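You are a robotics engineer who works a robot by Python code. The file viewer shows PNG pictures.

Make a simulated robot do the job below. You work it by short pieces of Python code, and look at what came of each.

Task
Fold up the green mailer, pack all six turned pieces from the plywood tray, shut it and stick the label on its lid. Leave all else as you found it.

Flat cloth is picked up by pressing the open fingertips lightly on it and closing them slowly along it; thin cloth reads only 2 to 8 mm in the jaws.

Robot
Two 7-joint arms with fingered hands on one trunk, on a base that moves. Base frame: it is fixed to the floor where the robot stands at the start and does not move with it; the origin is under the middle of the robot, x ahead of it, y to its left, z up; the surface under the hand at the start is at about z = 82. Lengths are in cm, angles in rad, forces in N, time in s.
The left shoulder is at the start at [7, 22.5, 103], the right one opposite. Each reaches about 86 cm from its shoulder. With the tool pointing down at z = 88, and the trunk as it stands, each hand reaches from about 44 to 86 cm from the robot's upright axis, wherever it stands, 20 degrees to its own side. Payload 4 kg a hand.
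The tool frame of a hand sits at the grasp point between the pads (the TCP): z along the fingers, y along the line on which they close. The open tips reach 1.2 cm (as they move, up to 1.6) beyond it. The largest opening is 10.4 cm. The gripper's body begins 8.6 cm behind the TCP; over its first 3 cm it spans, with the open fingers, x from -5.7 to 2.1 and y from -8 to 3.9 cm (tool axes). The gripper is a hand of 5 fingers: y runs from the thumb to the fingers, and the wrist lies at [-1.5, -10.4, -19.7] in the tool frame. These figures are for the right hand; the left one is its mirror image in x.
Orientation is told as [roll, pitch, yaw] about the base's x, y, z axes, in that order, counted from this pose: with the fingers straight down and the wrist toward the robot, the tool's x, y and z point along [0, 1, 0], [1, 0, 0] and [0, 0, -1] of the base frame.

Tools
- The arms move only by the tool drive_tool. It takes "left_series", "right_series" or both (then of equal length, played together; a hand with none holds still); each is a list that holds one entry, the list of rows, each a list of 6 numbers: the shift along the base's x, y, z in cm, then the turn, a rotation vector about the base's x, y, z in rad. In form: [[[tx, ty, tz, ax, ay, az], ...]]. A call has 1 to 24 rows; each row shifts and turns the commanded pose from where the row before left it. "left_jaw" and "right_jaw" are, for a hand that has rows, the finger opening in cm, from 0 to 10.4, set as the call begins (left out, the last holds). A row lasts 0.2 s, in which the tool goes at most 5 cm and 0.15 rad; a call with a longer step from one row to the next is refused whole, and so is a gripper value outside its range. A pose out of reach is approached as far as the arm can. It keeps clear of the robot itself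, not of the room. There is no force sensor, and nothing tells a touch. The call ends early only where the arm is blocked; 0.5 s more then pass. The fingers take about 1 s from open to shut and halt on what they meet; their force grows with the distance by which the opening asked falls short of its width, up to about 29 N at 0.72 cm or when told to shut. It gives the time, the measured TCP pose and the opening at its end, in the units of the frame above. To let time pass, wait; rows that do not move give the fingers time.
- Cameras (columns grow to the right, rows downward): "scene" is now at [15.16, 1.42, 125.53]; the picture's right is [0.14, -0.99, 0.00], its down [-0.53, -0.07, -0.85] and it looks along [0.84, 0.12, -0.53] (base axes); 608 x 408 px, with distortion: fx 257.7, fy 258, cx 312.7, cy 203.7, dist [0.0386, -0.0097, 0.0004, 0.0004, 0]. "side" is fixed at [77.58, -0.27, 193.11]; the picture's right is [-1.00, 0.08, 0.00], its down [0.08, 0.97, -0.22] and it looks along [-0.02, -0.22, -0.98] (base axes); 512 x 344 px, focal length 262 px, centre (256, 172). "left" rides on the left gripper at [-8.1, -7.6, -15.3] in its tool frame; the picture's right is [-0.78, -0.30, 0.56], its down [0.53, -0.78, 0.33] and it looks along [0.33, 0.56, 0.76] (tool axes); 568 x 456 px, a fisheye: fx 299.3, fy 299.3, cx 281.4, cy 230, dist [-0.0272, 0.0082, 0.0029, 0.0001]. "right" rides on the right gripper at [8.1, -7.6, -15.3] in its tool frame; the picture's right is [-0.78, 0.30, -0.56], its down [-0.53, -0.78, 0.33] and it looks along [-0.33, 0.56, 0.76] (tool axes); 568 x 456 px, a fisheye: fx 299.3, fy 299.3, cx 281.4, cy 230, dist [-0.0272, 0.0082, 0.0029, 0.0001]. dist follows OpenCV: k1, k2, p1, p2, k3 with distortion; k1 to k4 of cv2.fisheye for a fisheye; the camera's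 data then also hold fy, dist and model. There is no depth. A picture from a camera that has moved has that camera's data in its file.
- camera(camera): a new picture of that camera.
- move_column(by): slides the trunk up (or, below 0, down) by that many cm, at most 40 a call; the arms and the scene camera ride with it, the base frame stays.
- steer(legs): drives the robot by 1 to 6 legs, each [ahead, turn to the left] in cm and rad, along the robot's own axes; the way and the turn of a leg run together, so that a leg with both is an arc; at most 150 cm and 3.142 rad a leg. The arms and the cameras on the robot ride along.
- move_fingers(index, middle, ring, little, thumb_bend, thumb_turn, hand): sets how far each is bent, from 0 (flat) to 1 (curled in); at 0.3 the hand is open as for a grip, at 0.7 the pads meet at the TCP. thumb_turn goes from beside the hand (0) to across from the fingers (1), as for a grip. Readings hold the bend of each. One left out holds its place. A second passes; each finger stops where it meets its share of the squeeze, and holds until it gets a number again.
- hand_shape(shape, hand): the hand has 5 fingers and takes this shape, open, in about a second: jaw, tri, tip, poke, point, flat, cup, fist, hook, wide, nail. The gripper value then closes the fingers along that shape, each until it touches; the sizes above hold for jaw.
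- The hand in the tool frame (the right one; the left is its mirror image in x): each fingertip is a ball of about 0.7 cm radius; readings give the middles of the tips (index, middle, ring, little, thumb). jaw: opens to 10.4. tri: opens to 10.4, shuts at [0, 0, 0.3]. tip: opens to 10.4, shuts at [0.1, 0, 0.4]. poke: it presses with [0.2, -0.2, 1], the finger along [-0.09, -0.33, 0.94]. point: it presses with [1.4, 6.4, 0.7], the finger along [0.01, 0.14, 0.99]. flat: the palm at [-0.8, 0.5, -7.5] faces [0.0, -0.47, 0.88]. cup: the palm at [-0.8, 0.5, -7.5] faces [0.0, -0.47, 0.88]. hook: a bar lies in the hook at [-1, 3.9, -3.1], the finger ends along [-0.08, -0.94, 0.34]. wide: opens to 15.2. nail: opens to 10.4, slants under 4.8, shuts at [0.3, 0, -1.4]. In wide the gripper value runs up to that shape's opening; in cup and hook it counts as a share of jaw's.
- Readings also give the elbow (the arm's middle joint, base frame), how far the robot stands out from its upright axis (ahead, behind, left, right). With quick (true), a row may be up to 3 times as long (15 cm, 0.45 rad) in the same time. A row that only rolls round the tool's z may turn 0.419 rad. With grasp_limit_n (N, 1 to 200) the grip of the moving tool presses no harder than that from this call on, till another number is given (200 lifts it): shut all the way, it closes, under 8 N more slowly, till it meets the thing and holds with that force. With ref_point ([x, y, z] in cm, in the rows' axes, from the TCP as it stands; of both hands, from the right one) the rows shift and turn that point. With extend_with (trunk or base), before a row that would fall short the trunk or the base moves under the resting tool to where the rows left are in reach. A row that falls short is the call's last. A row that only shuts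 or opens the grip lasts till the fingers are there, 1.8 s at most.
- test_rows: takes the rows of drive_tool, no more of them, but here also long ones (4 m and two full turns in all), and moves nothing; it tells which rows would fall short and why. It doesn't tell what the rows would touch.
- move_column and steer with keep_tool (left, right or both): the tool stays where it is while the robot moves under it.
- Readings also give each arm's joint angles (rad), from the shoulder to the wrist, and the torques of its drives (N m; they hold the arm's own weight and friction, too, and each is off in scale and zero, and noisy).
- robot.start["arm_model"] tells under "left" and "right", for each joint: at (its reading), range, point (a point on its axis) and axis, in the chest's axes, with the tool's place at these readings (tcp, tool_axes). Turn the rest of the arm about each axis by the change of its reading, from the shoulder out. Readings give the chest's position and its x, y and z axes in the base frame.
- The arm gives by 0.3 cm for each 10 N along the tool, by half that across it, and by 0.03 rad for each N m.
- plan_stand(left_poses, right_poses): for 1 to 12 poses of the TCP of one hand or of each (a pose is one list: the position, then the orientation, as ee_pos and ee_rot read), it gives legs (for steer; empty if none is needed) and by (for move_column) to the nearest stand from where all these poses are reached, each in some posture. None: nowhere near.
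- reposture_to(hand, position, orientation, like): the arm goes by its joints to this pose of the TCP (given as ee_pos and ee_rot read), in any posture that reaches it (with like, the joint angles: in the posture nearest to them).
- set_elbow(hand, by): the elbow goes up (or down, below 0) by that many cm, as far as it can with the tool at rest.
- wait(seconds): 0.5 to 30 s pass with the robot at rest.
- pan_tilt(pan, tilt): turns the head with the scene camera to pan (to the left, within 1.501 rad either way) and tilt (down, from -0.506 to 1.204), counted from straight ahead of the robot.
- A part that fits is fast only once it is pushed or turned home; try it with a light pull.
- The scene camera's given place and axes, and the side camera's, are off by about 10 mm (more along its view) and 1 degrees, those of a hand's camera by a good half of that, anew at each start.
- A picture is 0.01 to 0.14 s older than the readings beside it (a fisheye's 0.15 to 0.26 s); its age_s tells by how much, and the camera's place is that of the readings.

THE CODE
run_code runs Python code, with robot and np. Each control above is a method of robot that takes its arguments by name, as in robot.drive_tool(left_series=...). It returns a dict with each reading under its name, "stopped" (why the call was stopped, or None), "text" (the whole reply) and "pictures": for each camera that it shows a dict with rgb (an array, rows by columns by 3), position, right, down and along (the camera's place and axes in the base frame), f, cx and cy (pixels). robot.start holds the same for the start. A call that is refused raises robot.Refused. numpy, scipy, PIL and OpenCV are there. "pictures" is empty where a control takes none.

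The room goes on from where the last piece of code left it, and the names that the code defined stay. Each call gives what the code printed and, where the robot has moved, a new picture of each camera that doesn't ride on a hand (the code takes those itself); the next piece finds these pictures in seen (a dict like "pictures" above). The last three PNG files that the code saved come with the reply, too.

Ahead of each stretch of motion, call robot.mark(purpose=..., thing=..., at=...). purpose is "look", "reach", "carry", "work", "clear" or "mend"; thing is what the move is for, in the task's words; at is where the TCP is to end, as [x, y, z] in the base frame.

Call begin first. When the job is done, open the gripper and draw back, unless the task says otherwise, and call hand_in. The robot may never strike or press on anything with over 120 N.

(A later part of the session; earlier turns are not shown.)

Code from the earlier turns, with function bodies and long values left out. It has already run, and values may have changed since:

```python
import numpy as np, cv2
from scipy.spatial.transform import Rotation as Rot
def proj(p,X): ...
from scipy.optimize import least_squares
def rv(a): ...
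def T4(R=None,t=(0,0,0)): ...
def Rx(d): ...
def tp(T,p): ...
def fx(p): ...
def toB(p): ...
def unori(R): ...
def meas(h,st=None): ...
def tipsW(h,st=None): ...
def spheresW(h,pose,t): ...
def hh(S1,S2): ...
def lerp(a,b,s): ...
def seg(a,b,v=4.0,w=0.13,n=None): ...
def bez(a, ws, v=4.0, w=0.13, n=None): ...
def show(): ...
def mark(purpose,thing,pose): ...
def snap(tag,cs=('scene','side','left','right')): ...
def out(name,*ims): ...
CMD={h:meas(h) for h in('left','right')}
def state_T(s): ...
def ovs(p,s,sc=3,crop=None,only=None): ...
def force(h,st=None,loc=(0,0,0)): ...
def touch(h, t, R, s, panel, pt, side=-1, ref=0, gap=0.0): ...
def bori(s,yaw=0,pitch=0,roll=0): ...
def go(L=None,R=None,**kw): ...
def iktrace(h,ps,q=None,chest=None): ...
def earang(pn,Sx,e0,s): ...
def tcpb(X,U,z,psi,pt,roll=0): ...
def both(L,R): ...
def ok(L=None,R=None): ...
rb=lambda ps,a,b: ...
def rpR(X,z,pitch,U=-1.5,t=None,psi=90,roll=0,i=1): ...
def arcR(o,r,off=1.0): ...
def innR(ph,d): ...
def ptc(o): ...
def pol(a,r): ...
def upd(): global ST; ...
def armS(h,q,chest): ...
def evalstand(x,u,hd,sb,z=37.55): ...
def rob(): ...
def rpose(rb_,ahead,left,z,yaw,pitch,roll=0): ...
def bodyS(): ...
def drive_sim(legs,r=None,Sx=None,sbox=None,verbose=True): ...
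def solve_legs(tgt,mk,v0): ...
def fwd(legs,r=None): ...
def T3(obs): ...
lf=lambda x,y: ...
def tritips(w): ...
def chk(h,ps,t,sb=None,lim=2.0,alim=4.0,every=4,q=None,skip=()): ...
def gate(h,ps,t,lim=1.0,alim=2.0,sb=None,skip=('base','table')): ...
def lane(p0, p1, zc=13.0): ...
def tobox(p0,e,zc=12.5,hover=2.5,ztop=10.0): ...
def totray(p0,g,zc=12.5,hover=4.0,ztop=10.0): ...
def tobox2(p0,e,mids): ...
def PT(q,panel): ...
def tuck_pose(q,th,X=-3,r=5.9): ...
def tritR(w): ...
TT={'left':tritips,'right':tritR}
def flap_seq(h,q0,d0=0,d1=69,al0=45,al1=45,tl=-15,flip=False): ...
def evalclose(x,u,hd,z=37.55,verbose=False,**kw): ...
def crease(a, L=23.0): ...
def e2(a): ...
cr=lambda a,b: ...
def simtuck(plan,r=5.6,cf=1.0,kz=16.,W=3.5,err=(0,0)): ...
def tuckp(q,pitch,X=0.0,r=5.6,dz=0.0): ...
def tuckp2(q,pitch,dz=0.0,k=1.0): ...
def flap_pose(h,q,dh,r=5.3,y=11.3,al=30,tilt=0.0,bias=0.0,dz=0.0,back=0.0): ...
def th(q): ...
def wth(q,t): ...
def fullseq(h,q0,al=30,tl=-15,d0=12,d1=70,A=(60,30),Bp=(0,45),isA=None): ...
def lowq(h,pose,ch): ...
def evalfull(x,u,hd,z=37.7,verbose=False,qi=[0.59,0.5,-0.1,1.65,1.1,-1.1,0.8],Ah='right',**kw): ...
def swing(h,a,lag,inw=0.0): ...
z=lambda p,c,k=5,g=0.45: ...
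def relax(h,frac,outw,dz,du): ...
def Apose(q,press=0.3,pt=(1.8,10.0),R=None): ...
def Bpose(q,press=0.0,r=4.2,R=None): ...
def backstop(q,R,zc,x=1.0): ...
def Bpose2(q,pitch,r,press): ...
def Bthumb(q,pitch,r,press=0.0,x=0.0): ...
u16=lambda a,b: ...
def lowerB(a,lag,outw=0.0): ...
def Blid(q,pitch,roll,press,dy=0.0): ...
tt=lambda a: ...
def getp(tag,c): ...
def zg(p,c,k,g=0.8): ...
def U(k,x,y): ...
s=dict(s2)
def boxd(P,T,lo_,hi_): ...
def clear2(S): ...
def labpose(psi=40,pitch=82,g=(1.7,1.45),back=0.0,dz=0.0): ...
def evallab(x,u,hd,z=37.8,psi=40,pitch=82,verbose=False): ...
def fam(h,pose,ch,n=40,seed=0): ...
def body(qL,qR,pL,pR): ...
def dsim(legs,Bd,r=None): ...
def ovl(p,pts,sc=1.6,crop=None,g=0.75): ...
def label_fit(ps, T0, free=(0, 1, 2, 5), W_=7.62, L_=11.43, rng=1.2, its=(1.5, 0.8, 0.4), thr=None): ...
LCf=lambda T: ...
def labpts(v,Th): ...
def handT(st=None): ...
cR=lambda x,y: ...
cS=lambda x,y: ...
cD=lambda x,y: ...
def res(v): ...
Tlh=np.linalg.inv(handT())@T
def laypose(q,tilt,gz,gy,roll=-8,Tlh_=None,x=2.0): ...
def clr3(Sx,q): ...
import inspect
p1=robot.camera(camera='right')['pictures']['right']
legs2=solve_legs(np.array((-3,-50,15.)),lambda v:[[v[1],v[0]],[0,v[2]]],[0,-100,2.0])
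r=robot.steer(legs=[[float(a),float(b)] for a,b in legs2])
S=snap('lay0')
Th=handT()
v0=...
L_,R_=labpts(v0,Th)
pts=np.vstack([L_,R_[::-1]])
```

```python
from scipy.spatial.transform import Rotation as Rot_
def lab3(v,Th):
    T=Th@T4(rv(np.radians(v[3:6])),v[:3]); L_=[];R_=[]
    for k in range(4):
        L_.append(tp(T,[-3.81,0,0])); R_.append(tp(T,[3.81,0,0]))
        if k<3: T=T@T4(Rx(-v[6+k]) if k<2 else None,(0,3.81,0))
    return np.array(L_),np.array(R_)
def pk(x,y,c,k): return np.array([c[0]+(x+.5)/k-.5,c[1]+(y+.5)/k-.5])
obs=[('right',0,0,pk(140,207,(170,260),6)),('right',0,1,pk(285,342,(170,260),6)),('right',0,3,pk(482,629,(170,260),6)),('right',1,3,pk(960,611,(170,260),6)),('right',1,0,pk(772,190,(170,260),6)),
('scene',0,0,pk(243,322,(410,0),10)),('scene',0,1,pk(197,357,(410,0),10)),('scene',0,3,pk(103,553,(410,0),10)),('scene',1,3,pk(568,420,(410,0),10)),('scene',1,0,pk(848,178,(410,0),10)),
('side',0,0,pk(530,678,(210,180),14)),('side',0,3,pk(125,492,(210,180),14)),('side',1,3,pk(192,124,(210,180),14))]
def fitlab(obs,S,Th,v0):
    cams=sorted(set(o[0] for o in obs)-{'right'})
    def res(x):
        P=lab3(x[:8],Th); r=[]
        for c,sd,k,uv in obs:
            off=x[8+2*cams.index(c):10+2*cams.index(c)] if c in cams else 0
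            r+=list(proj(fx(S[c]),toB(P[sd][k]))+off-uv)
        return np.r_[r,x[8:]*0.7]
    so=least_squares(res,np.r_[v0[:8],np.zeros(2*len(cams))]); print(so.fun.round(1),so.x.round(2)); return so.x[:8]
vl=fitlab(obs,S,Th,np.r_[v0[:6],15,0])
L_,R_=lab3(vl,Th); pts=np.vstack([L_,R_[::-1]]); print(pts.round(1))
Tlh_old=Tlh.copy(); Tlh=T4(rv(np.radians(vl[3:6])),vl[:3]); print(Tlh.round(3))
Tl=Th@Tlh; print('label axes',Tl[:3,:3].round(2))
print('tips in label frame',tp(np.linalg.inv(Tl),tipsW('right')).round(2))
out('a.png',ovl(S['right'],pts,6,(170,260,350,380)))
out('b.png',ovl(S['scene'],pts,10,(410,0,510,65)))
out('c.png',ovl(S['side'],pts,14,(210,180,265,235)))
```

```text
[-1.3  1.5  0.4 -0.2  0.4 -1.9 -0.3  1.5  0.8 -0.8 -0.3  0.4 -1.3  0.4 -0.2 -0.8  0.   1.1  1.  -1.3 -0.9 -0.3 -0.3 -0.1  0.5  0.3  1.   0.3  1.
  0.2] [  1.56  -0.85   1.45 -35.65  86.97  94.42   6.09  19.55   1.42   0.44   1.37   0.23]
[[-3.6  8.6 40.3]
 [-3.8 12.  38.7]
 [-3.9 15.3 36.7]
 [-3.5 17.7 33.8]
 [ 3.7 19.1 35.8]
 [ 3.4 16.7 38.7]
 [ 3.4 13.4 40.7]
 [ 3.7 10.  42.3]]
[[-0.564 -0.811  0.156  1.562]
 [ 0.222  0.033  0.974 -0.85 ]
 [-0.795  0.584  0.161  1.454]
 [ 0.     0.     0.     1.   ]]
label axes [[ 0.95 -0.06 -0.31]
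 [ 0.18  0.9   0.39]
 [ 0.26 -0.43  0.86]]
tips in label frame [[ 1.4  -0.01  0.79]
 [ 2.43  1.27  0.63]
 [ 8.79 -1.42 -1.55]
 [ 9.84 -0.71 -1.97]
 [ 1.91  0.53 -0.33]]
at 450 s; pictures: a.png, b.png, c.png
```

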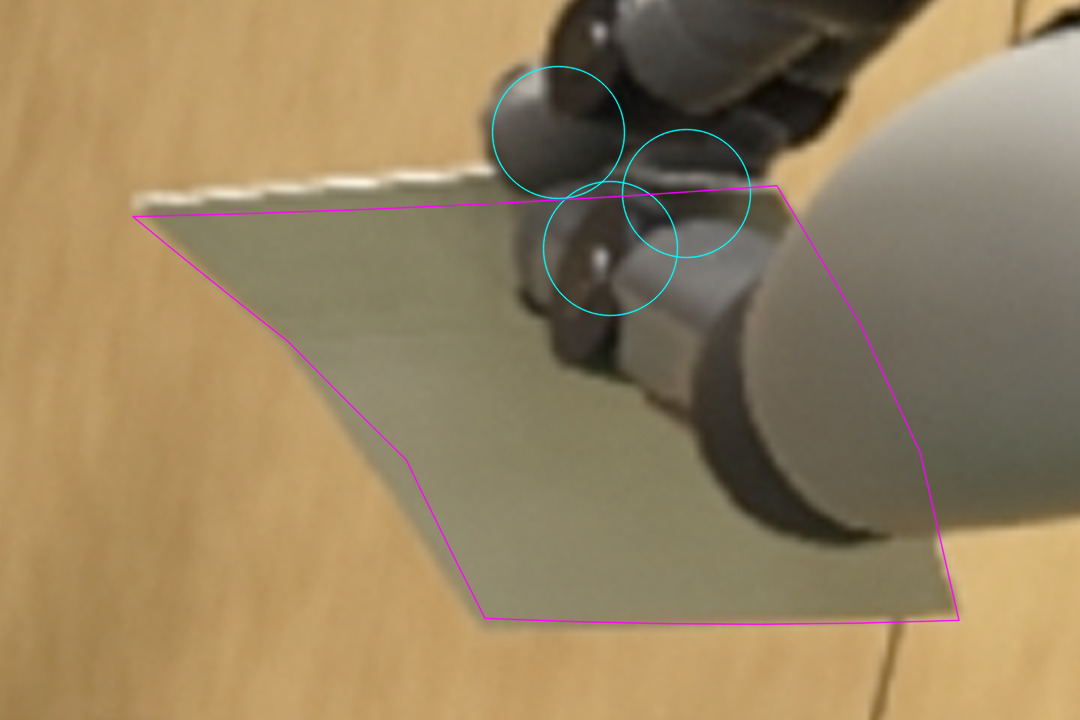

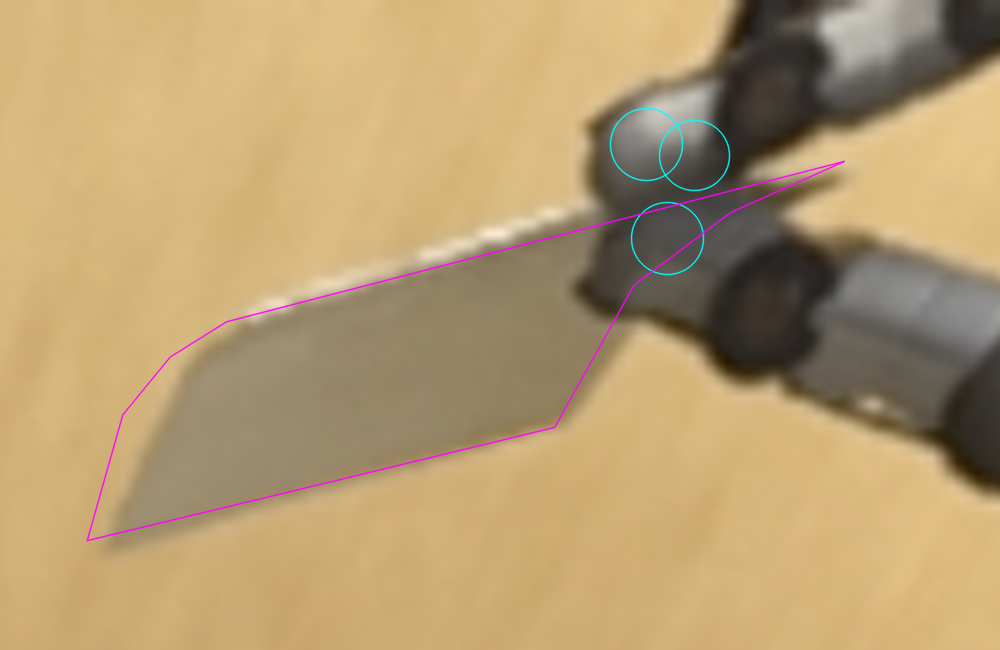

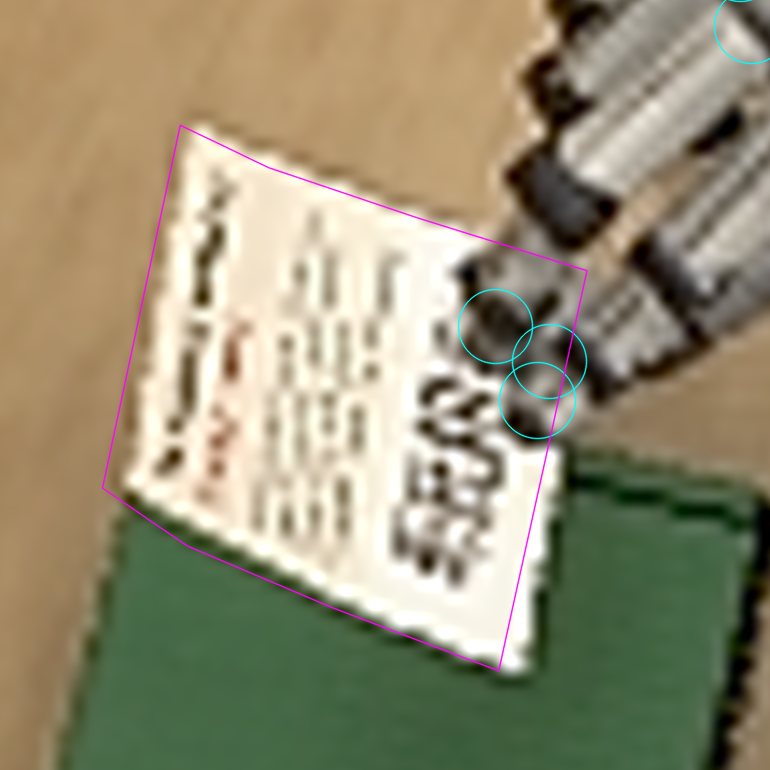

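```python
offs={'scene':np.array([1.42,0.44]),'side':np.array([1.37,0.23]),'right':np.zeros(2)}
Cn={}
for key in [(0,0),(0,1),(0,3),(1,3),(1,0)]:
    oo=[o for o in obs if (o[1],o[2])==key]
    so=least_squares(lambda X:np.concatenate([proj(fx(S[c]),toB(X))+offs[c]-uv for c,_,_,uv in oo]),lab3(vl,Th)[key[0]][key[1]]); Cn[key]=so.x; print(key,so.x.round(2),so.fun.round(1))
d=lambda a,b:np.linalg.norm(Cn[a]-Cn[b]).round(2)
print(d((0,0),(0,1)),d((0,1),(0,3)),d((0,3),(1,3)),d((1,3),(1,0)),d((0,0),(1,0)))
Ch=tp(np.linalg.inv(Th),np.array([Cn[k] for k in[(0,0),(0,1),(0,3),(1,3),(1,0)]]))
Tb=state_T(s); Ti=np.linalg.inv(Tb)
print('now in box frame',tp(Ti,tp(Th,Ch)).round(1))
tt=tp(np.linalg.inv(Th),tipsW('right')); print(tt.round(2)); print(TT['right'](0).round(2))
for tilt,roll,gz,gy in[(35,-12,11,-5.2),(30,-12,11,-5.2),(35,-8,11,-5.2),(40,-12,11,-5.2),(35,-16,11,-5.2)]:
    p=laypose(s,tilt,gz,gy,roll); H=T4(p[1],p[0])
    print(tilt,roll,'ypr',np.round(unori(p[1]),0),'corners',tp(Ti,tp(H,Ch)).round(1).tolist()); print('    ',{k:(round(v[0],1),v[1]) for k,v in clr3(spheresW('right',p,tt),s).items() if v[0]<8})
```

```text
(0, 0) [-3.5   8.59 40.45] [-0.5  0.3  0.5 -0.4 -0.8 -0.5]
(0, 1) [-3.62 11.8  38.76] [ 0.2 -0.4 -0.1  0.6]
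(0, 3) [-3.49 17.63 33.66] [ 0.1 -0.2 -0.2  0.3  0.2 -0.1]
(1, 3) [ 3.63 19.26 35.89] [ 0.1 -0.   0.   0.1 -0.   0.2]
(1, 0) [ 3.61 10.01 42.24] [-0.2  0.4  0.3 -0.6]
3.63 7.75 7.64 11.22 7.47
now in box frame [[ 6.8 -3.5 40.4]
 [ 7.3 -0.4 38.8]
 [ 8.5  5.3 33.7]
 [15.8  5.6 35.9]
 [14.  -3.5 42.2]]
[[ 0.9   0.23  0.46]
 [-0.74  0.34  0.37]
 [-2.49 -0.46 -6.62]
 [-3.72 -0.61 -7.1 ]
 [ 0.   -0.73  0.19]]
[[ 0.8   0.8   0.45]
 [-0.9   0.8   0.46]
 [-2.55 -0.75 -5.5 ]
 [-3.5  -0.85 -6.1 ]
 [-0.02 -0.8   0.3 ]]
35 -12 ypr [51. 66. 28.] corners [[-1.7, -5.2, 10.3], [-1.2, -2.3, 8.2], [-0.0, 2.5, 2.2], [7.4, 2.8, 4.0], [5.7, -5.2, 11.7]]
     {'table': (5.3, 21), 'f': (np.float64(1.4), 14), 'l': (np.float64(2.1), 14), 'oR': (np.float64(2.8), 20), 'sR': (np.float64(2.7), 20)}
30 -12 ypr [54. 70. 24.] corners [[-1.7, -5.2, 10.3], [-1.2, -2.1, 8.4], [-0.2, 3.2, 2.9], [7.2, 3.5, 4.8], [5.7, -5.2, 11.7]]
     {'table': (3.9, 21), 'f': (np.float64(1.1), 14), 'l': (np.float64(1.7), 14), 'oR': (np.float64(2.4), 20), 'sR': (np.float64(2.4), 20)}
35 -8 ypr [52. 69. 31.] corners [[-1.7, -5.2, 10.6], [-1.4, -2.3, 8.4], [-0.6, 2.5, 2.4], [6.9, 2.8, 3.7], [5.7, -5.2, 11.5]]
     {'table': (4.1, 21), 'f': (np.float64(1.1), 14), 'l': (np.float64(1.7), 14), 'oR': (np.float64(2.0), 20), 'sR': (np.float64(2.0), 20)}
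40 -12 ypr [48. 61. 31.] corners [[-1.7, -5.2, 10.3], [-1.1, -2.5, 7.9], [0.1, 1.8, 1.6], [7.5, 2.1, 3.4], [5.7, -5.2, 11.7]]
     {'table': (6.6, 21), 'f': (np.float64(1.7), 14), 'l': (np.float64(2.4), 14), 'oR': (np.float64(3.2), 20), 'sR': (np.float64(3.1), 20)}
35 -16 ypr [50. 63. 24.] corners [[-1.6, -5.2, 10.1], [-1.0, -2.3, 8.0], [0.6, 2.5, 2.1], [7.9, 2.8, 4.4], [5.6, -5.2, 12.0]]
     {'table': (6.5, 21), 'f': (np.float64(1.8), 14), 'l': (np.float64(2.4), 14), 'oR': (np.float64(3.5), 20), 'sR': (np.float64(3.5), 20)}
at 450 s; pictures: none, as the robot has not moved
```

```python
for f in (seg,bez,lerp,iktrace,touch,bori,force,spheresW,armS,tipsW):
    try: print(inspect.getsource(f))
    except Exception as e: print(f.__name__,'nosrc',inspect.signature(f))
print(TT.keys())
for w in (0,0.4,2,4,6,8,9,10.4): print(w,TT['left'](w).round(2).tolist())
for x in (2,1,0):
    p=laypose(s,35,11,-5.2,-12,x=x); print(x,{k:(round(float(v[0]),1),v[1]) for k,v in clr3(spheresW('right',p,tt),s).items() if v[0]<8})
    for yaw,pit,U in[(0,0,3.8),(0,10,3.8),(-15,10,3.8),(0,0,2.0)]:
        pl=(tp(Tb,[x,U,9.0]),bori(s,yaw,pit)); print('   L',yaw,pit,U,hh(spheresW('left',pl,TT['left'](0.4)),spheresW('right',p,tt)))
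```

```text
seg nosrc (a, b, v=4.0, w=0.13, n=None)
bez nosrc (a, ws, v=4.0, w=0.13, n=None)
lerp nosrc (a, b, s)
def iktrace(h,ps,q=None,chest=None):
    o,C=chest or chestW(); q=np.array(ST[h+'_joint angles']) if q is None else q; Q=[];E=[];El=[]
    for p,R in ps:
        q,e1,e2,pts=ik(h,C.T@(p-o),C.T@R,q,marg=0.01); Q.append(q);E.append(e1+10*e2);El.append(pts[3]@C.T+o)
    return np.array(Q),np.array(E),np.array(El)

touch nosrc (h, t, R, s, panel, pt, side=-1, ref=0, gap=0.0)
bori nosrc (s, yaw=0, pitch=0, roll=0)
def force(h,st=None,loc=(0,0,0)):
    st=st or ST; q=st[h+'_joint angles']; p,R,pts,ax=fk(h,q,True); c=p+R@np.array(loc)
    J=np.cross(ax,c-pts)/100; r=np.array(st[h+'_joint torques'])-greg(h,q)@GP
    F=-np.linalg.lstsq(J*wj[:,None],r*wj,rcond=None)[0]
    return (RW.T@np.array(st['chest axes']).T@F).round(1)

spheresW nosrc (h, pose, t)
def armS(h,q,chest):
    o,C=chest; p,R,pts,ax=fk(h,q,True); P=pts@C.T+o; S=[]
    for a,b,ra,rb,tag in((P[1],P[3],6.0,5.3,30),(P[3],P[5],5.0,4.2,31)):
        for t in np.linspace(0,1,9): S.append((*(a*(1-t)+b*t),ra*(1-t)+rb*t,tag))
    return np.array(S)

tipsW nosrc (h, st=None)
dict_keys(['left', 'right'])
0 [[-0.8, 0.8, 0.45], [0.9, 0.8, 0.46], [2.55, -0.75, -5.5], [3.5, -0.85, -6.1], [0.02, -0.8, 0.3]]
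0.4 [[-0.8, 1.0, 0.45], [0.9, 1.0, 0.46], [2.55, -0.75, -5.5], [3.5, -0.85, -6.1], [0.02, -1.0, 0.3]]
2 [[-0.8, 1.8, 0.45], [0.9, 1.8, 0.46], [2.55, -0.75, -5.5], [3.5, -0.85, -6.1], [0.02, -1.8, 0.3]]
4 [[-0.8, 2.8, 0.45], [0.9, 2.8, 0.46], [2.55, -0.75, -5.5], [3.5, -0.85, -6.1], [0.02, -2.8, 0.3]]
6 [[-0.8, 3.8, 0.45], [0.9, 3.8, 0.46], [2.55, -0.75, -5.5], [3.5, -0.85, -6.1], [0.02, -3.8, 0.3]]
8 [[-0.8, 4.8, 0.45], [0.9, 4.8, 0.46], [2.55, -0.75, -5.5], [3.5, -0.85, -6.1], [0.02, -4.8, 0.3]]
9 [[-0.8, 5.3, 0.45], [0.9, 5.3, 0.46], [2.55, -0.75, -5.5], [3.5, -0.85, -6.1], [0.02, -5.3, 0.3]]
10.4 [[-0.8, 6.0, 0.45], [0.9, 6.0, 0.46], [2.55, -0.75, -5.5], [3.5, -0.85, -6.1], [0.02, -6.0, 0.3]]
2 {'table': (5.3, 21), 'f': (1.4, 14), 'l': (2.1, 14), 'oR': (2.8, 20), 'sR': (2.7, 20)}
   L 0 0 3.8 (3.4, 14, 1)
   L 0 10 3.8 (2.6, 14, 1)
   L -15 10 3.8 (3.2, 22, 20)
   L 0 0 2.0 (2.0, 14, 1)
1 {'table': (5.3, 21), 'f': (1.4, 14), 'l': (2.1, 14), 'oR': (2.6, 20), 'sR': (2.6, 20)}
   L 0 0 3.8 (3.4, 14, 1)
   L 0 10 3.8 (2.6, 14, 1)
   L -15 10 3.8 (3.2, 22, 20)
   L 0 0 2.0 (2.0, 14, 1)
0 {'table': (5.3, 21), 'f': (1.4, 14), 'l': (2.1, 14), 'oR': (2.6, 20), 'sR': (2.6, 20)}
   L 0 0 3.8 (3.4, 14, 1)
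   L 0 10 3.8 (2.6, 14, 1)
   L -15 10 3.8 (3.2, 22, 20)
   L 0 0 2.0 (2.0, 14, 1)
at 450 s; pictures: none, as the robot has not moved
```

```python
def farleft(p,beta):
    Tl_=Ti@T4(p[1],p[0])@Tlh; c=tp(Ti,tp(T4(p[1],p[0]),Ch)); ax=Tl_[:3,0]
    Rb=rv(ax*np.radians(beta)); return c[1]+Rb@(c[2]-c[1]), c[1]+Rb@(c[3]-c[1])
def layarc(tilt,roll,gz,tgt=(-3.81,5.6,8.0)):
    so=least_squares(lambda v:farleft(laypose(s,tilt,gz,v[1],roll,x=v[0]),v[2])[0]-tgt,[0,-4,10]); x,gy,b=so.x
    p=laypose(s,tilt,gz,gy,roll,x=x); print(tilt,roll,gz,'x,gy,beta',so.x.round(1),'far right',farleft(p,b)[1].round(1)); return p
pT=layarc(27,-12,15.6)
arc=[layarc(*a) for a in[(28,-12,15),(30,-12,14),(32,-12,13),(33.5,-12,12),(35,-12,11.4),(35,-12,11.0)]]
p_pre=(pT[0]+[0,0,1.2],pT[1])
Rpath=bez(CMD['right'],[(p_pre[0]+[0,0,9],p_pre[1]),p_pre],v=3.5)
tL=TT['left'](0.4)
Lh=(tp(Tb,[-7,4.0,19]),bori(s,0,3))
Lpath=bez(CMD['left'],[(tp(Tb,[-16,3,28]),bori(s,0,12)),Lh],n=len(Rpath))
print(len(Rpath),len(Lpath))
qR=chk('right',Rpath+arc,tt)
Ltack=(tp(Tb,[0,3.8,9.0]),bori(s,0,0))
qL=chk('left',Lpath+seg(Lh,Ltack),tL)
print([hh(spheresW('left',a,tL),spheresW('right',b,tt)) for a,b in zip(Lpath,Rpath)][-4:])
```

```text
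27 -12 15.6 x,gy,beta [-1.5 -3.2  0.3] far right [3.6 5.8 9.8]
28 -12 15 x,gy,beta [-1.4 -3.7  7.7] far right [3.6 5.8 9.9]
30 -12 14 x,gy,beta [-1.2 -4.4 19.5] far right [3.6 5.8 9.9]
32 -12 13 x,gy,beta [-1.  -4.8 30.5] far right [3.6 5.7 9.9]
33.5 -12 12 x,gy,beta [-0.8 -5.  40.4] far right [3.6 5.7 9.9]
35 -12 11.4 x,gy,beta [-0.6 -5.  47. ] far right [3.6 5.6 9.9]
35 -12 11.0 x,gy,beta [-0.6 -5.  50.1] far right [3.6 5.6 9.9]
8 8
  0 [-0.   9.9 39.2] [ 0.56  1.15 -0.45  2.09 -0.1  -0.09  1.77] e 0.0 elb [ 41. -21.  27.] mg 0.42  
  4 [-7.1  8.7 27.4] [ 0.3   0.74 -0.42  2.03 -0.37 -0.06  1.59] e 0.0 elb [ 33. -23.  15.] mg 0.48  
  8 [-9.5  7.8 15.6] [ 0.09  0.43 -0.31  1.81 -0.52  0.21  1.42] e 0.0 elb [ 26. -30.   8.] mg 0.7  
  12 [-8.5  6.7 11.9] [ 0.03  0.46 -0.33  1.83 -0.5   0.14  1.45] e 0.0 elb [ 28. -32.   8.] mg 0.68 {'f': (1.8, 14)} 
  13 [-8.4  6.7 11.5] [ 0.02  0.45 -0.32  1.82 -0.5   0.16  1.45] e 0.0 elb [ 28. -32.   8.] mg 0.69 {'f': (1.4, 14)} 
  0 [-34.4   3.4  39.1] [ 1.13  0.47 -0.5   2.04  0.53 -1.69  0.6 ] e 0.0 elb [-49. -26.  27.] mg 0.32  
  4 [-25.9  10.   27.5] [ 1.11  0.22 -0.74  1.7   0.38 -1.68  0.71] e 0.0 elb [-42. -22.  25.] mg 0.32  
  8 [-16.7  13.8  16.5] [ 1.08 -0.03 -0.87  1.31  0.31 -1.55  0.78] e 0.0 elb [-34. -20.  24.] mg 0.37  
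  11 [-11.5  14.6   9. ] [ 1.02 -0.16 -0.95  1.08  0.24 -1.4   0.85] e 0.0 elb [-29. -20.  22.] mg 0.24 {'l': (-0.0, 1)} 
[(14.0, 22, 10), (11.6, 22, 20), (9.0, 14, 0), (6.9, 14, 0)]
at 450 s; pictures: none, as the robot has not moved
```

```python
Rpath=bez(CMD['right'],[(p_pre[0]+[0,0,9],p_pre[1]),p_pre],n=10)
Lpath=bez(CMD['left'],[(tp(Tb,[-16,3,28]),bori(s,0,12)),Lh],n=10)
mark('carry','label',p_pre)
go(Lpath,Rpath,lj=0.4)
S=snap('lay1'); Th=handT(); pts=tp(Th,Ch)
out('a.png',ovl(S['right'],pts,2.2,(60,150,460,456)))
out('b.png',ovl(S['scene'],pts,6,(280,90,450,240)))
out('c.png',ovl(S['left'],pts,2.0,(120,120,568,456)))
```

```text
left p [-18.46  13.65  19.16] ypr [10.3  2.9 -0.1] err [-0.01  0.17  0.16] [-0.1 -0.1 -0.2] w 0.45 q [1.166, 0.051, -0.935, 1.347, 0.436, -1.562, 0.826] elb [-37. -20.  26.]
right p [-9.69  8.4  17.26] ypr [55.1 71.8 22.4] err [ 0.03  0.08 -0.11] [-0.3 -0.2 -0. ] w 0.0 q [0.134, 0.464, -0.349, 1.834, -0.449, 0.168, 1.386] elb [ 27. -28.   9.]
at 453 s; pictures: scene, side, a.png, b.png, c.png
```

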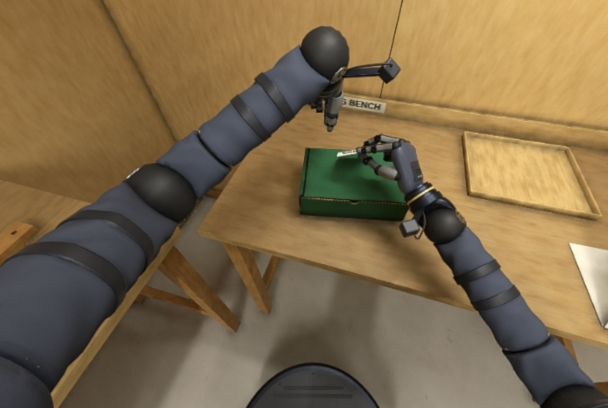

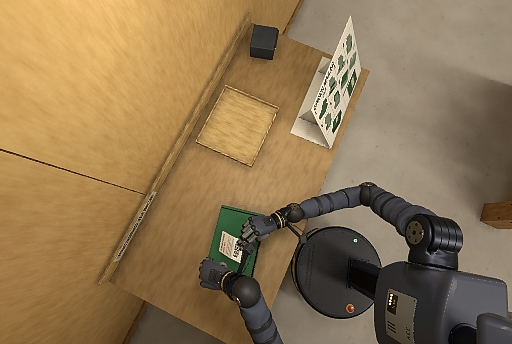

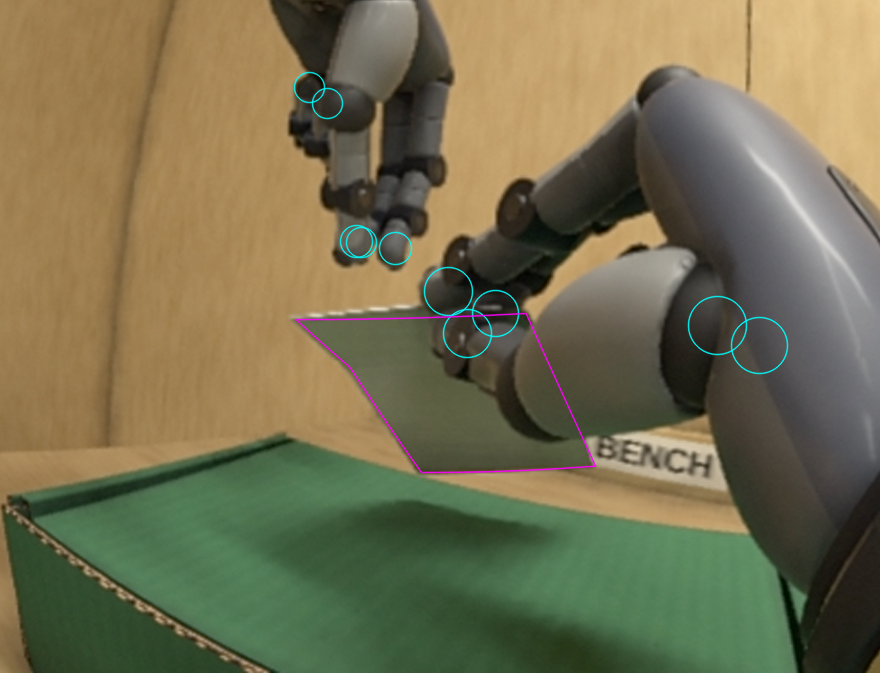

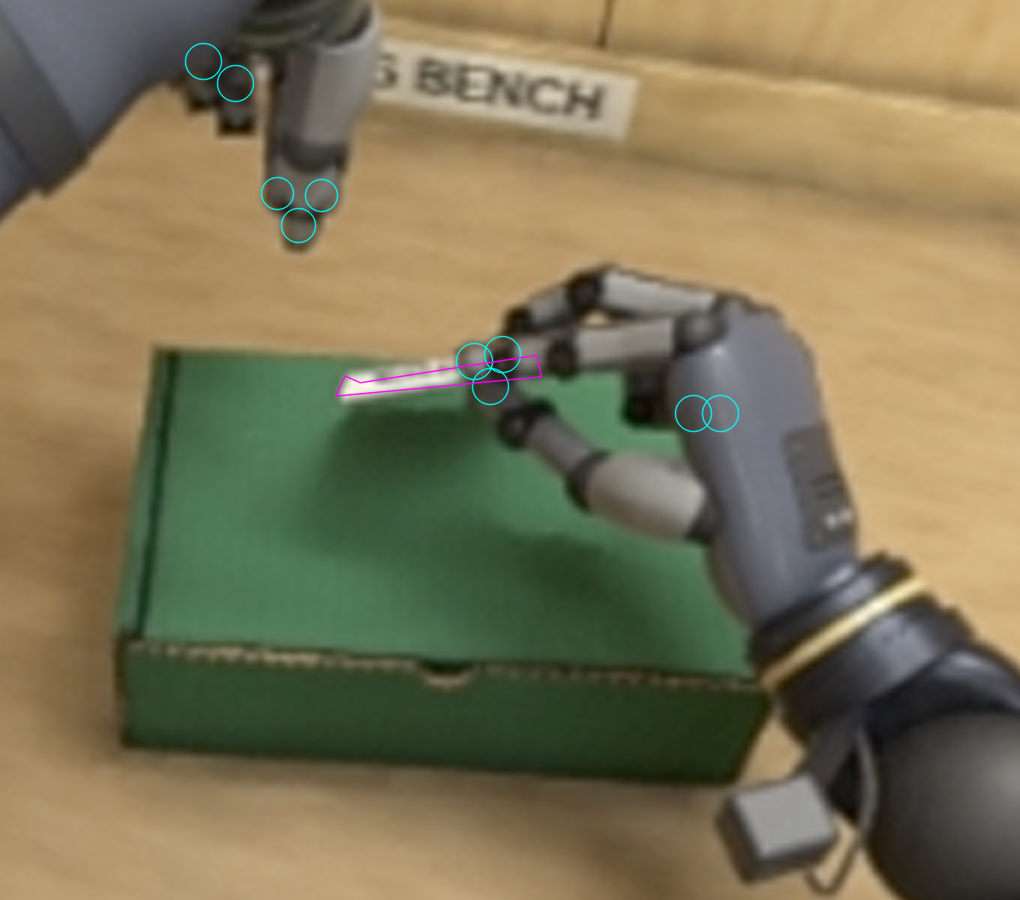

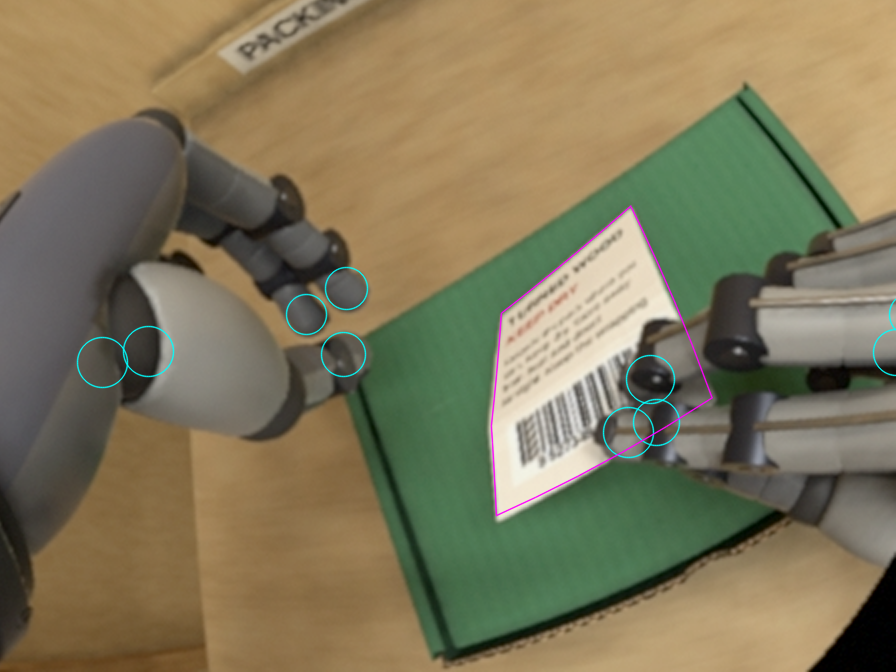

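```python
out('a.png',ovs(S['left'],s,sc=2.6,crop=(260,130,568,456),only=('l','sL','sR','f')))
out('b.png',ovs(S['right'],s,sc=2.4,crop=(40,300,480,456),only=('l','sL','sR','f')))
print(tp(Ti,tp(Th,Ch)).round(1)); print(force('left'),force('right'))
```

```text
[[-5.1 -3.2 16. ]
 [-4.7 -0.  14.2]
 [-3.7  5.6  9. ]
 [ 3.7  5.8 10.9]
 [ 2.2 -3.1 17.4]]
[ 0.2  0.6 -0. ] [ 2.8 -1.8 -1. ]
at 453 s; pictures: a.png, b.png
```

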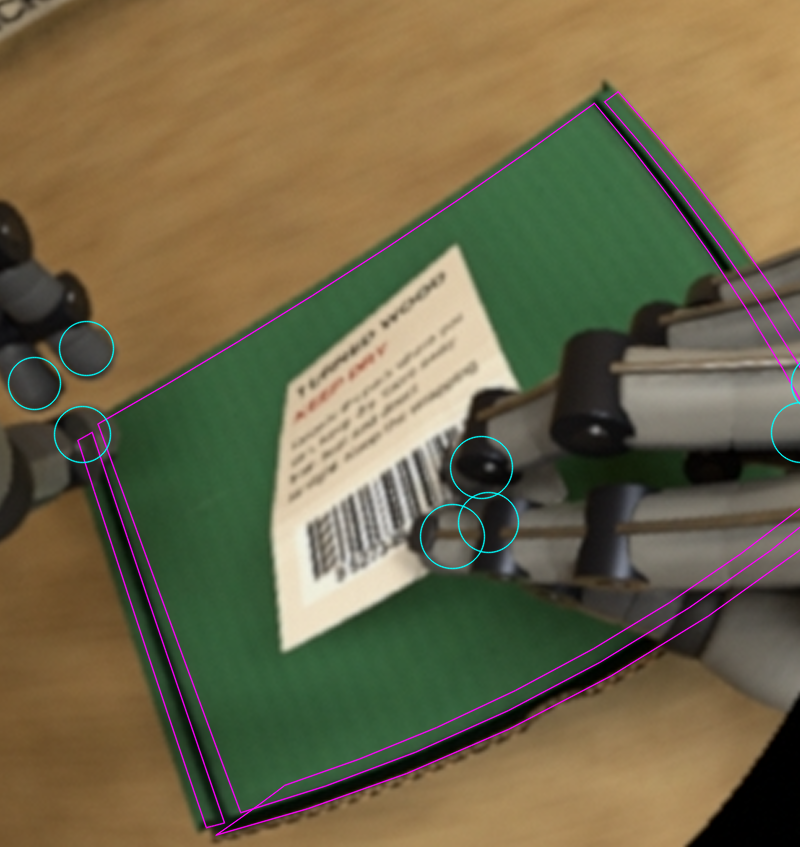

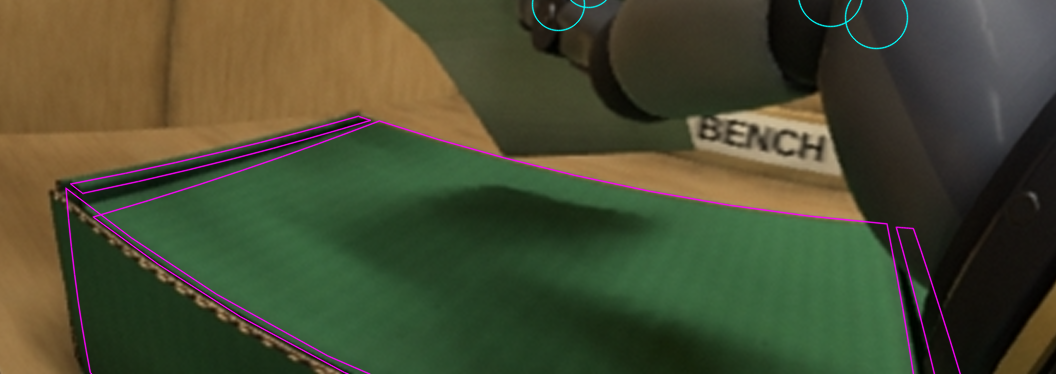

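```python
Rp=[pT]+arc
Lt_h=(tp(Tb,[-0.2,3.9,12.0]),bori(s,0,0))
Lp=bez(CMD['left'],[(tp(Tb,[-2,4.0,16.5]),bori(s,0,1)),Lt_h],n=len(Rp))
print([hh(spheresW('left',a,tL),spheresW('right',b,tt)) for a,b in zip(Lp,Rp)])
mark('carry','label',Rp[-1])
go(Lp,Rp)
print(force('left'),force('right'))
S=snap('lay2'); Th=handT()
LT=tp(Tb,np.array([(-3.81,-5.72,7.8),(-3.81,5.72,7.95),(3.81,5.72,7.95),(3.81,-5.72,7.8)]))
out('a.png',ovl(S['right'],LT,2.6,(60,200,460,456)))
out('b.png',ovl(S['scene'],LT,6,(280,110,450,240)))
out('c.png',ovl(S['left'],LT,2.6,(200,150,568,456)))
```

```text
[(6.2, 14, 0), (5.8, 14, 0), (5.8, 14, 0), (5.8, 14, 0), (5.6, 14, 11), (5.0, 14, 11), (4.3, 14, 11)]
left p [-11.73  14.78  12.25] ypr [10.3  0.1 -0.1] err [0.01 0.15 0.25] [ 0.1 -0.  -0.2] w 0.45 q [1.276, -0.052, -1.293, 1.115, 0.62, -1.354, 1.052] elb [-33. -18.  29.]
right p [-8.46  6.68 11.57] ypr [50.8 65.8 27.3] err [-0.04 -0.06  0.08] [ 0.2 -0.2 -0.1] w 0.0 q [0.024, 0.457, -0.335, 1.824, -0.435, 0.147, 1.379] elb [ 28. -32.   8.]
[ 0.8  0.7 -0.5] [ 3.6 -2.1 -0.2]
at 455 s; pictures: scene, side, a.png, b.png, c.png
```

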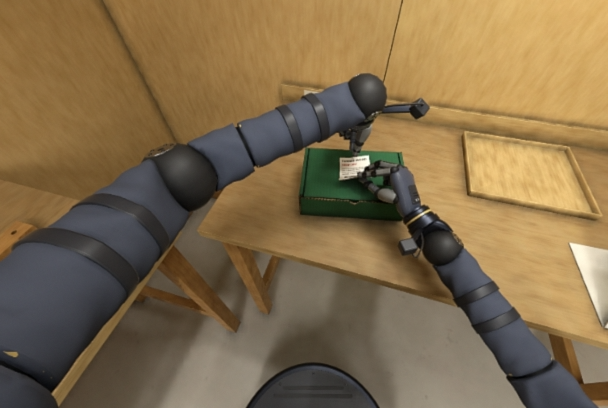

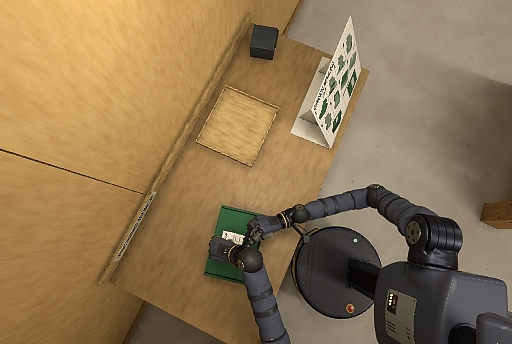

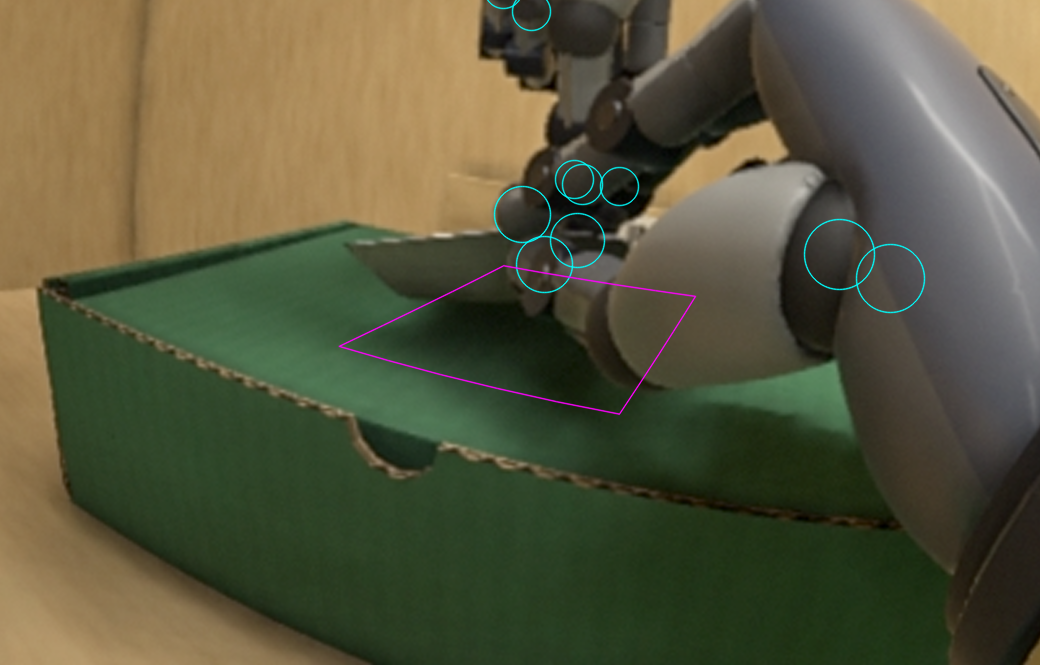

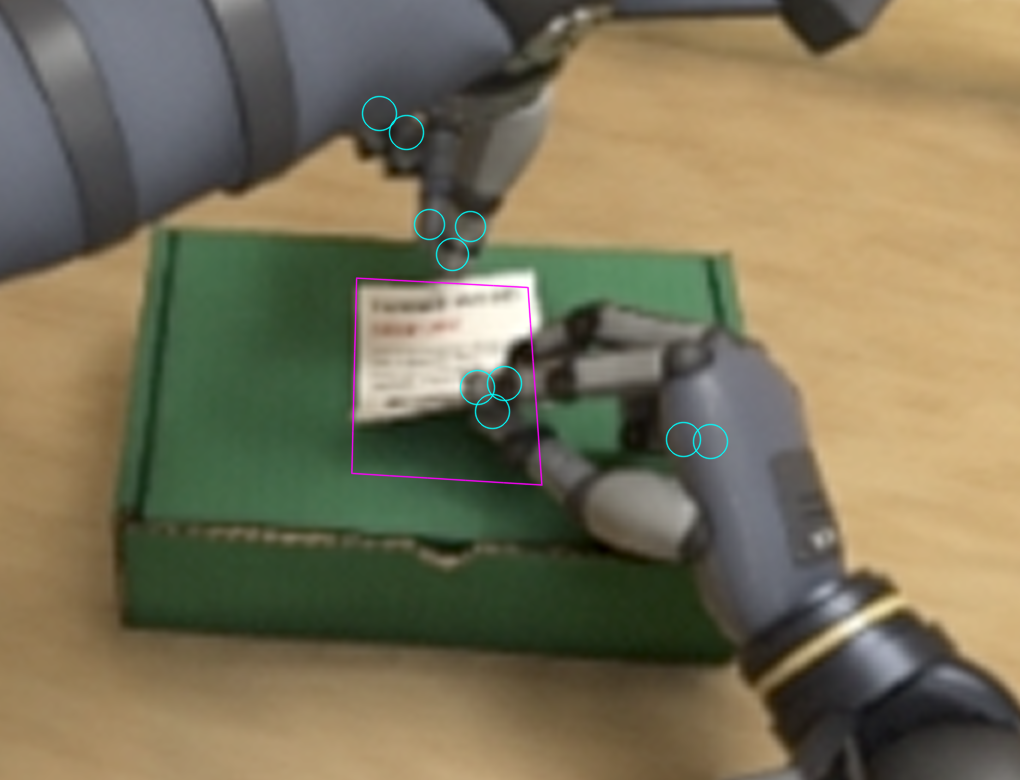

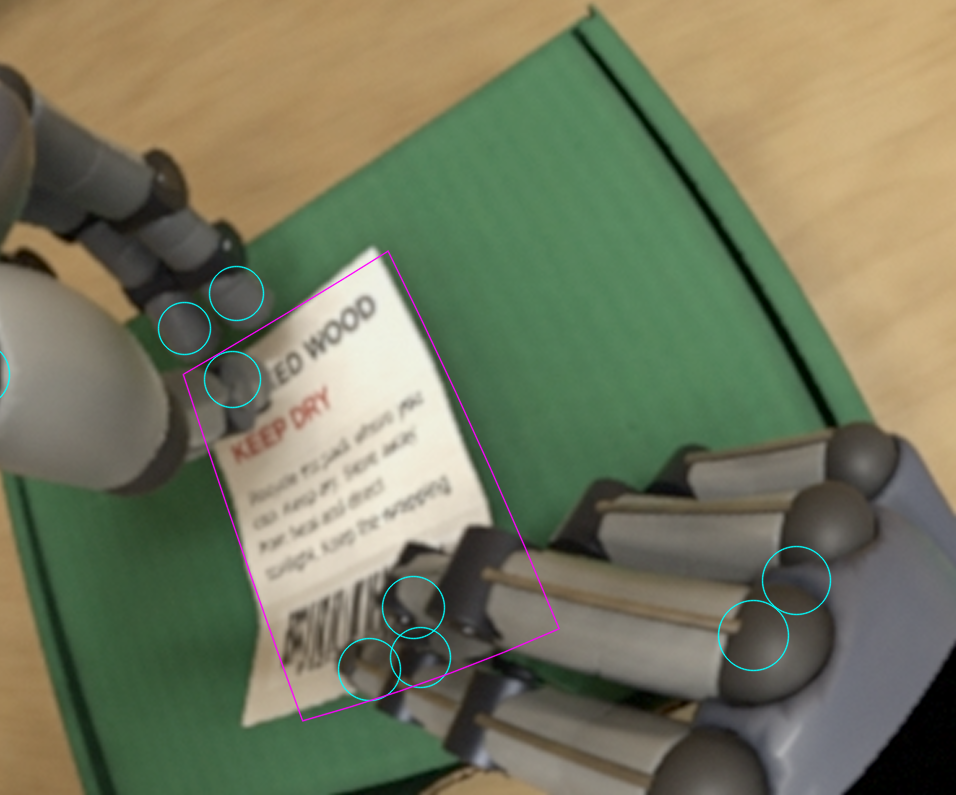

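```python
def LP(x,u,z,pit=0): return (tp(Tb,[x,u,z]),bori(s,0,pit))
mark('work','label',LP(-0.3,3.9,8.5))
go([LP(-0.3,3.9,10.4),LP(-0.3,3.9,9.4),LP(-0.3,3.9,8.8),LP(-0.3,3.9,8.45)],None)
print(force('left'),force('right')); print(tp(Ti,tipsW('left')).round(2))
S=snap('lay3')
out('a.png',ovl(S['right'],LT,2.6,(60,200,460,456)))
out('b.png',ovl(S['scene'],LT,6,(280,110,450,240)))
out('c.png',ovl(S['left'],LT,2.6,(200,150,568,456)))
```

```text
left p [-11.75  14.71   8.99] ypr [10.4  0.3 -0.1] err [0.09 0.1  0.54] [ 0.3 -0.1 -0.1] w 0.48 q [1.323, -0.035, -1.48, 1.091, 0.721, -1.236, 1.15] elb [-34. -18.  30.]
right p [-8.47  6.68 11.58] ypr [51.  66.  27.1] err [-0.05 -0.06  0.09] [ 0.4 -0.1 -0.1] w 0.0 q [0.023, 0.45, -0.328, 1.824, -0.492, 0.15, 1.431] elb [ 28. -32.   8.]
[1.2 0.9 4.8] [ 3.  -1.2 -1. ]
[[ 0.62  4.77  8.67]
 [-1.06  4.92  8.56]
 [-2.71  3.18 14.44]
 [-3.84  3.2  15.19]
 [-0.19  2.93  8.7 ]]
at 456 s; pictures: scene, side, a.png, b.png, c.png
```

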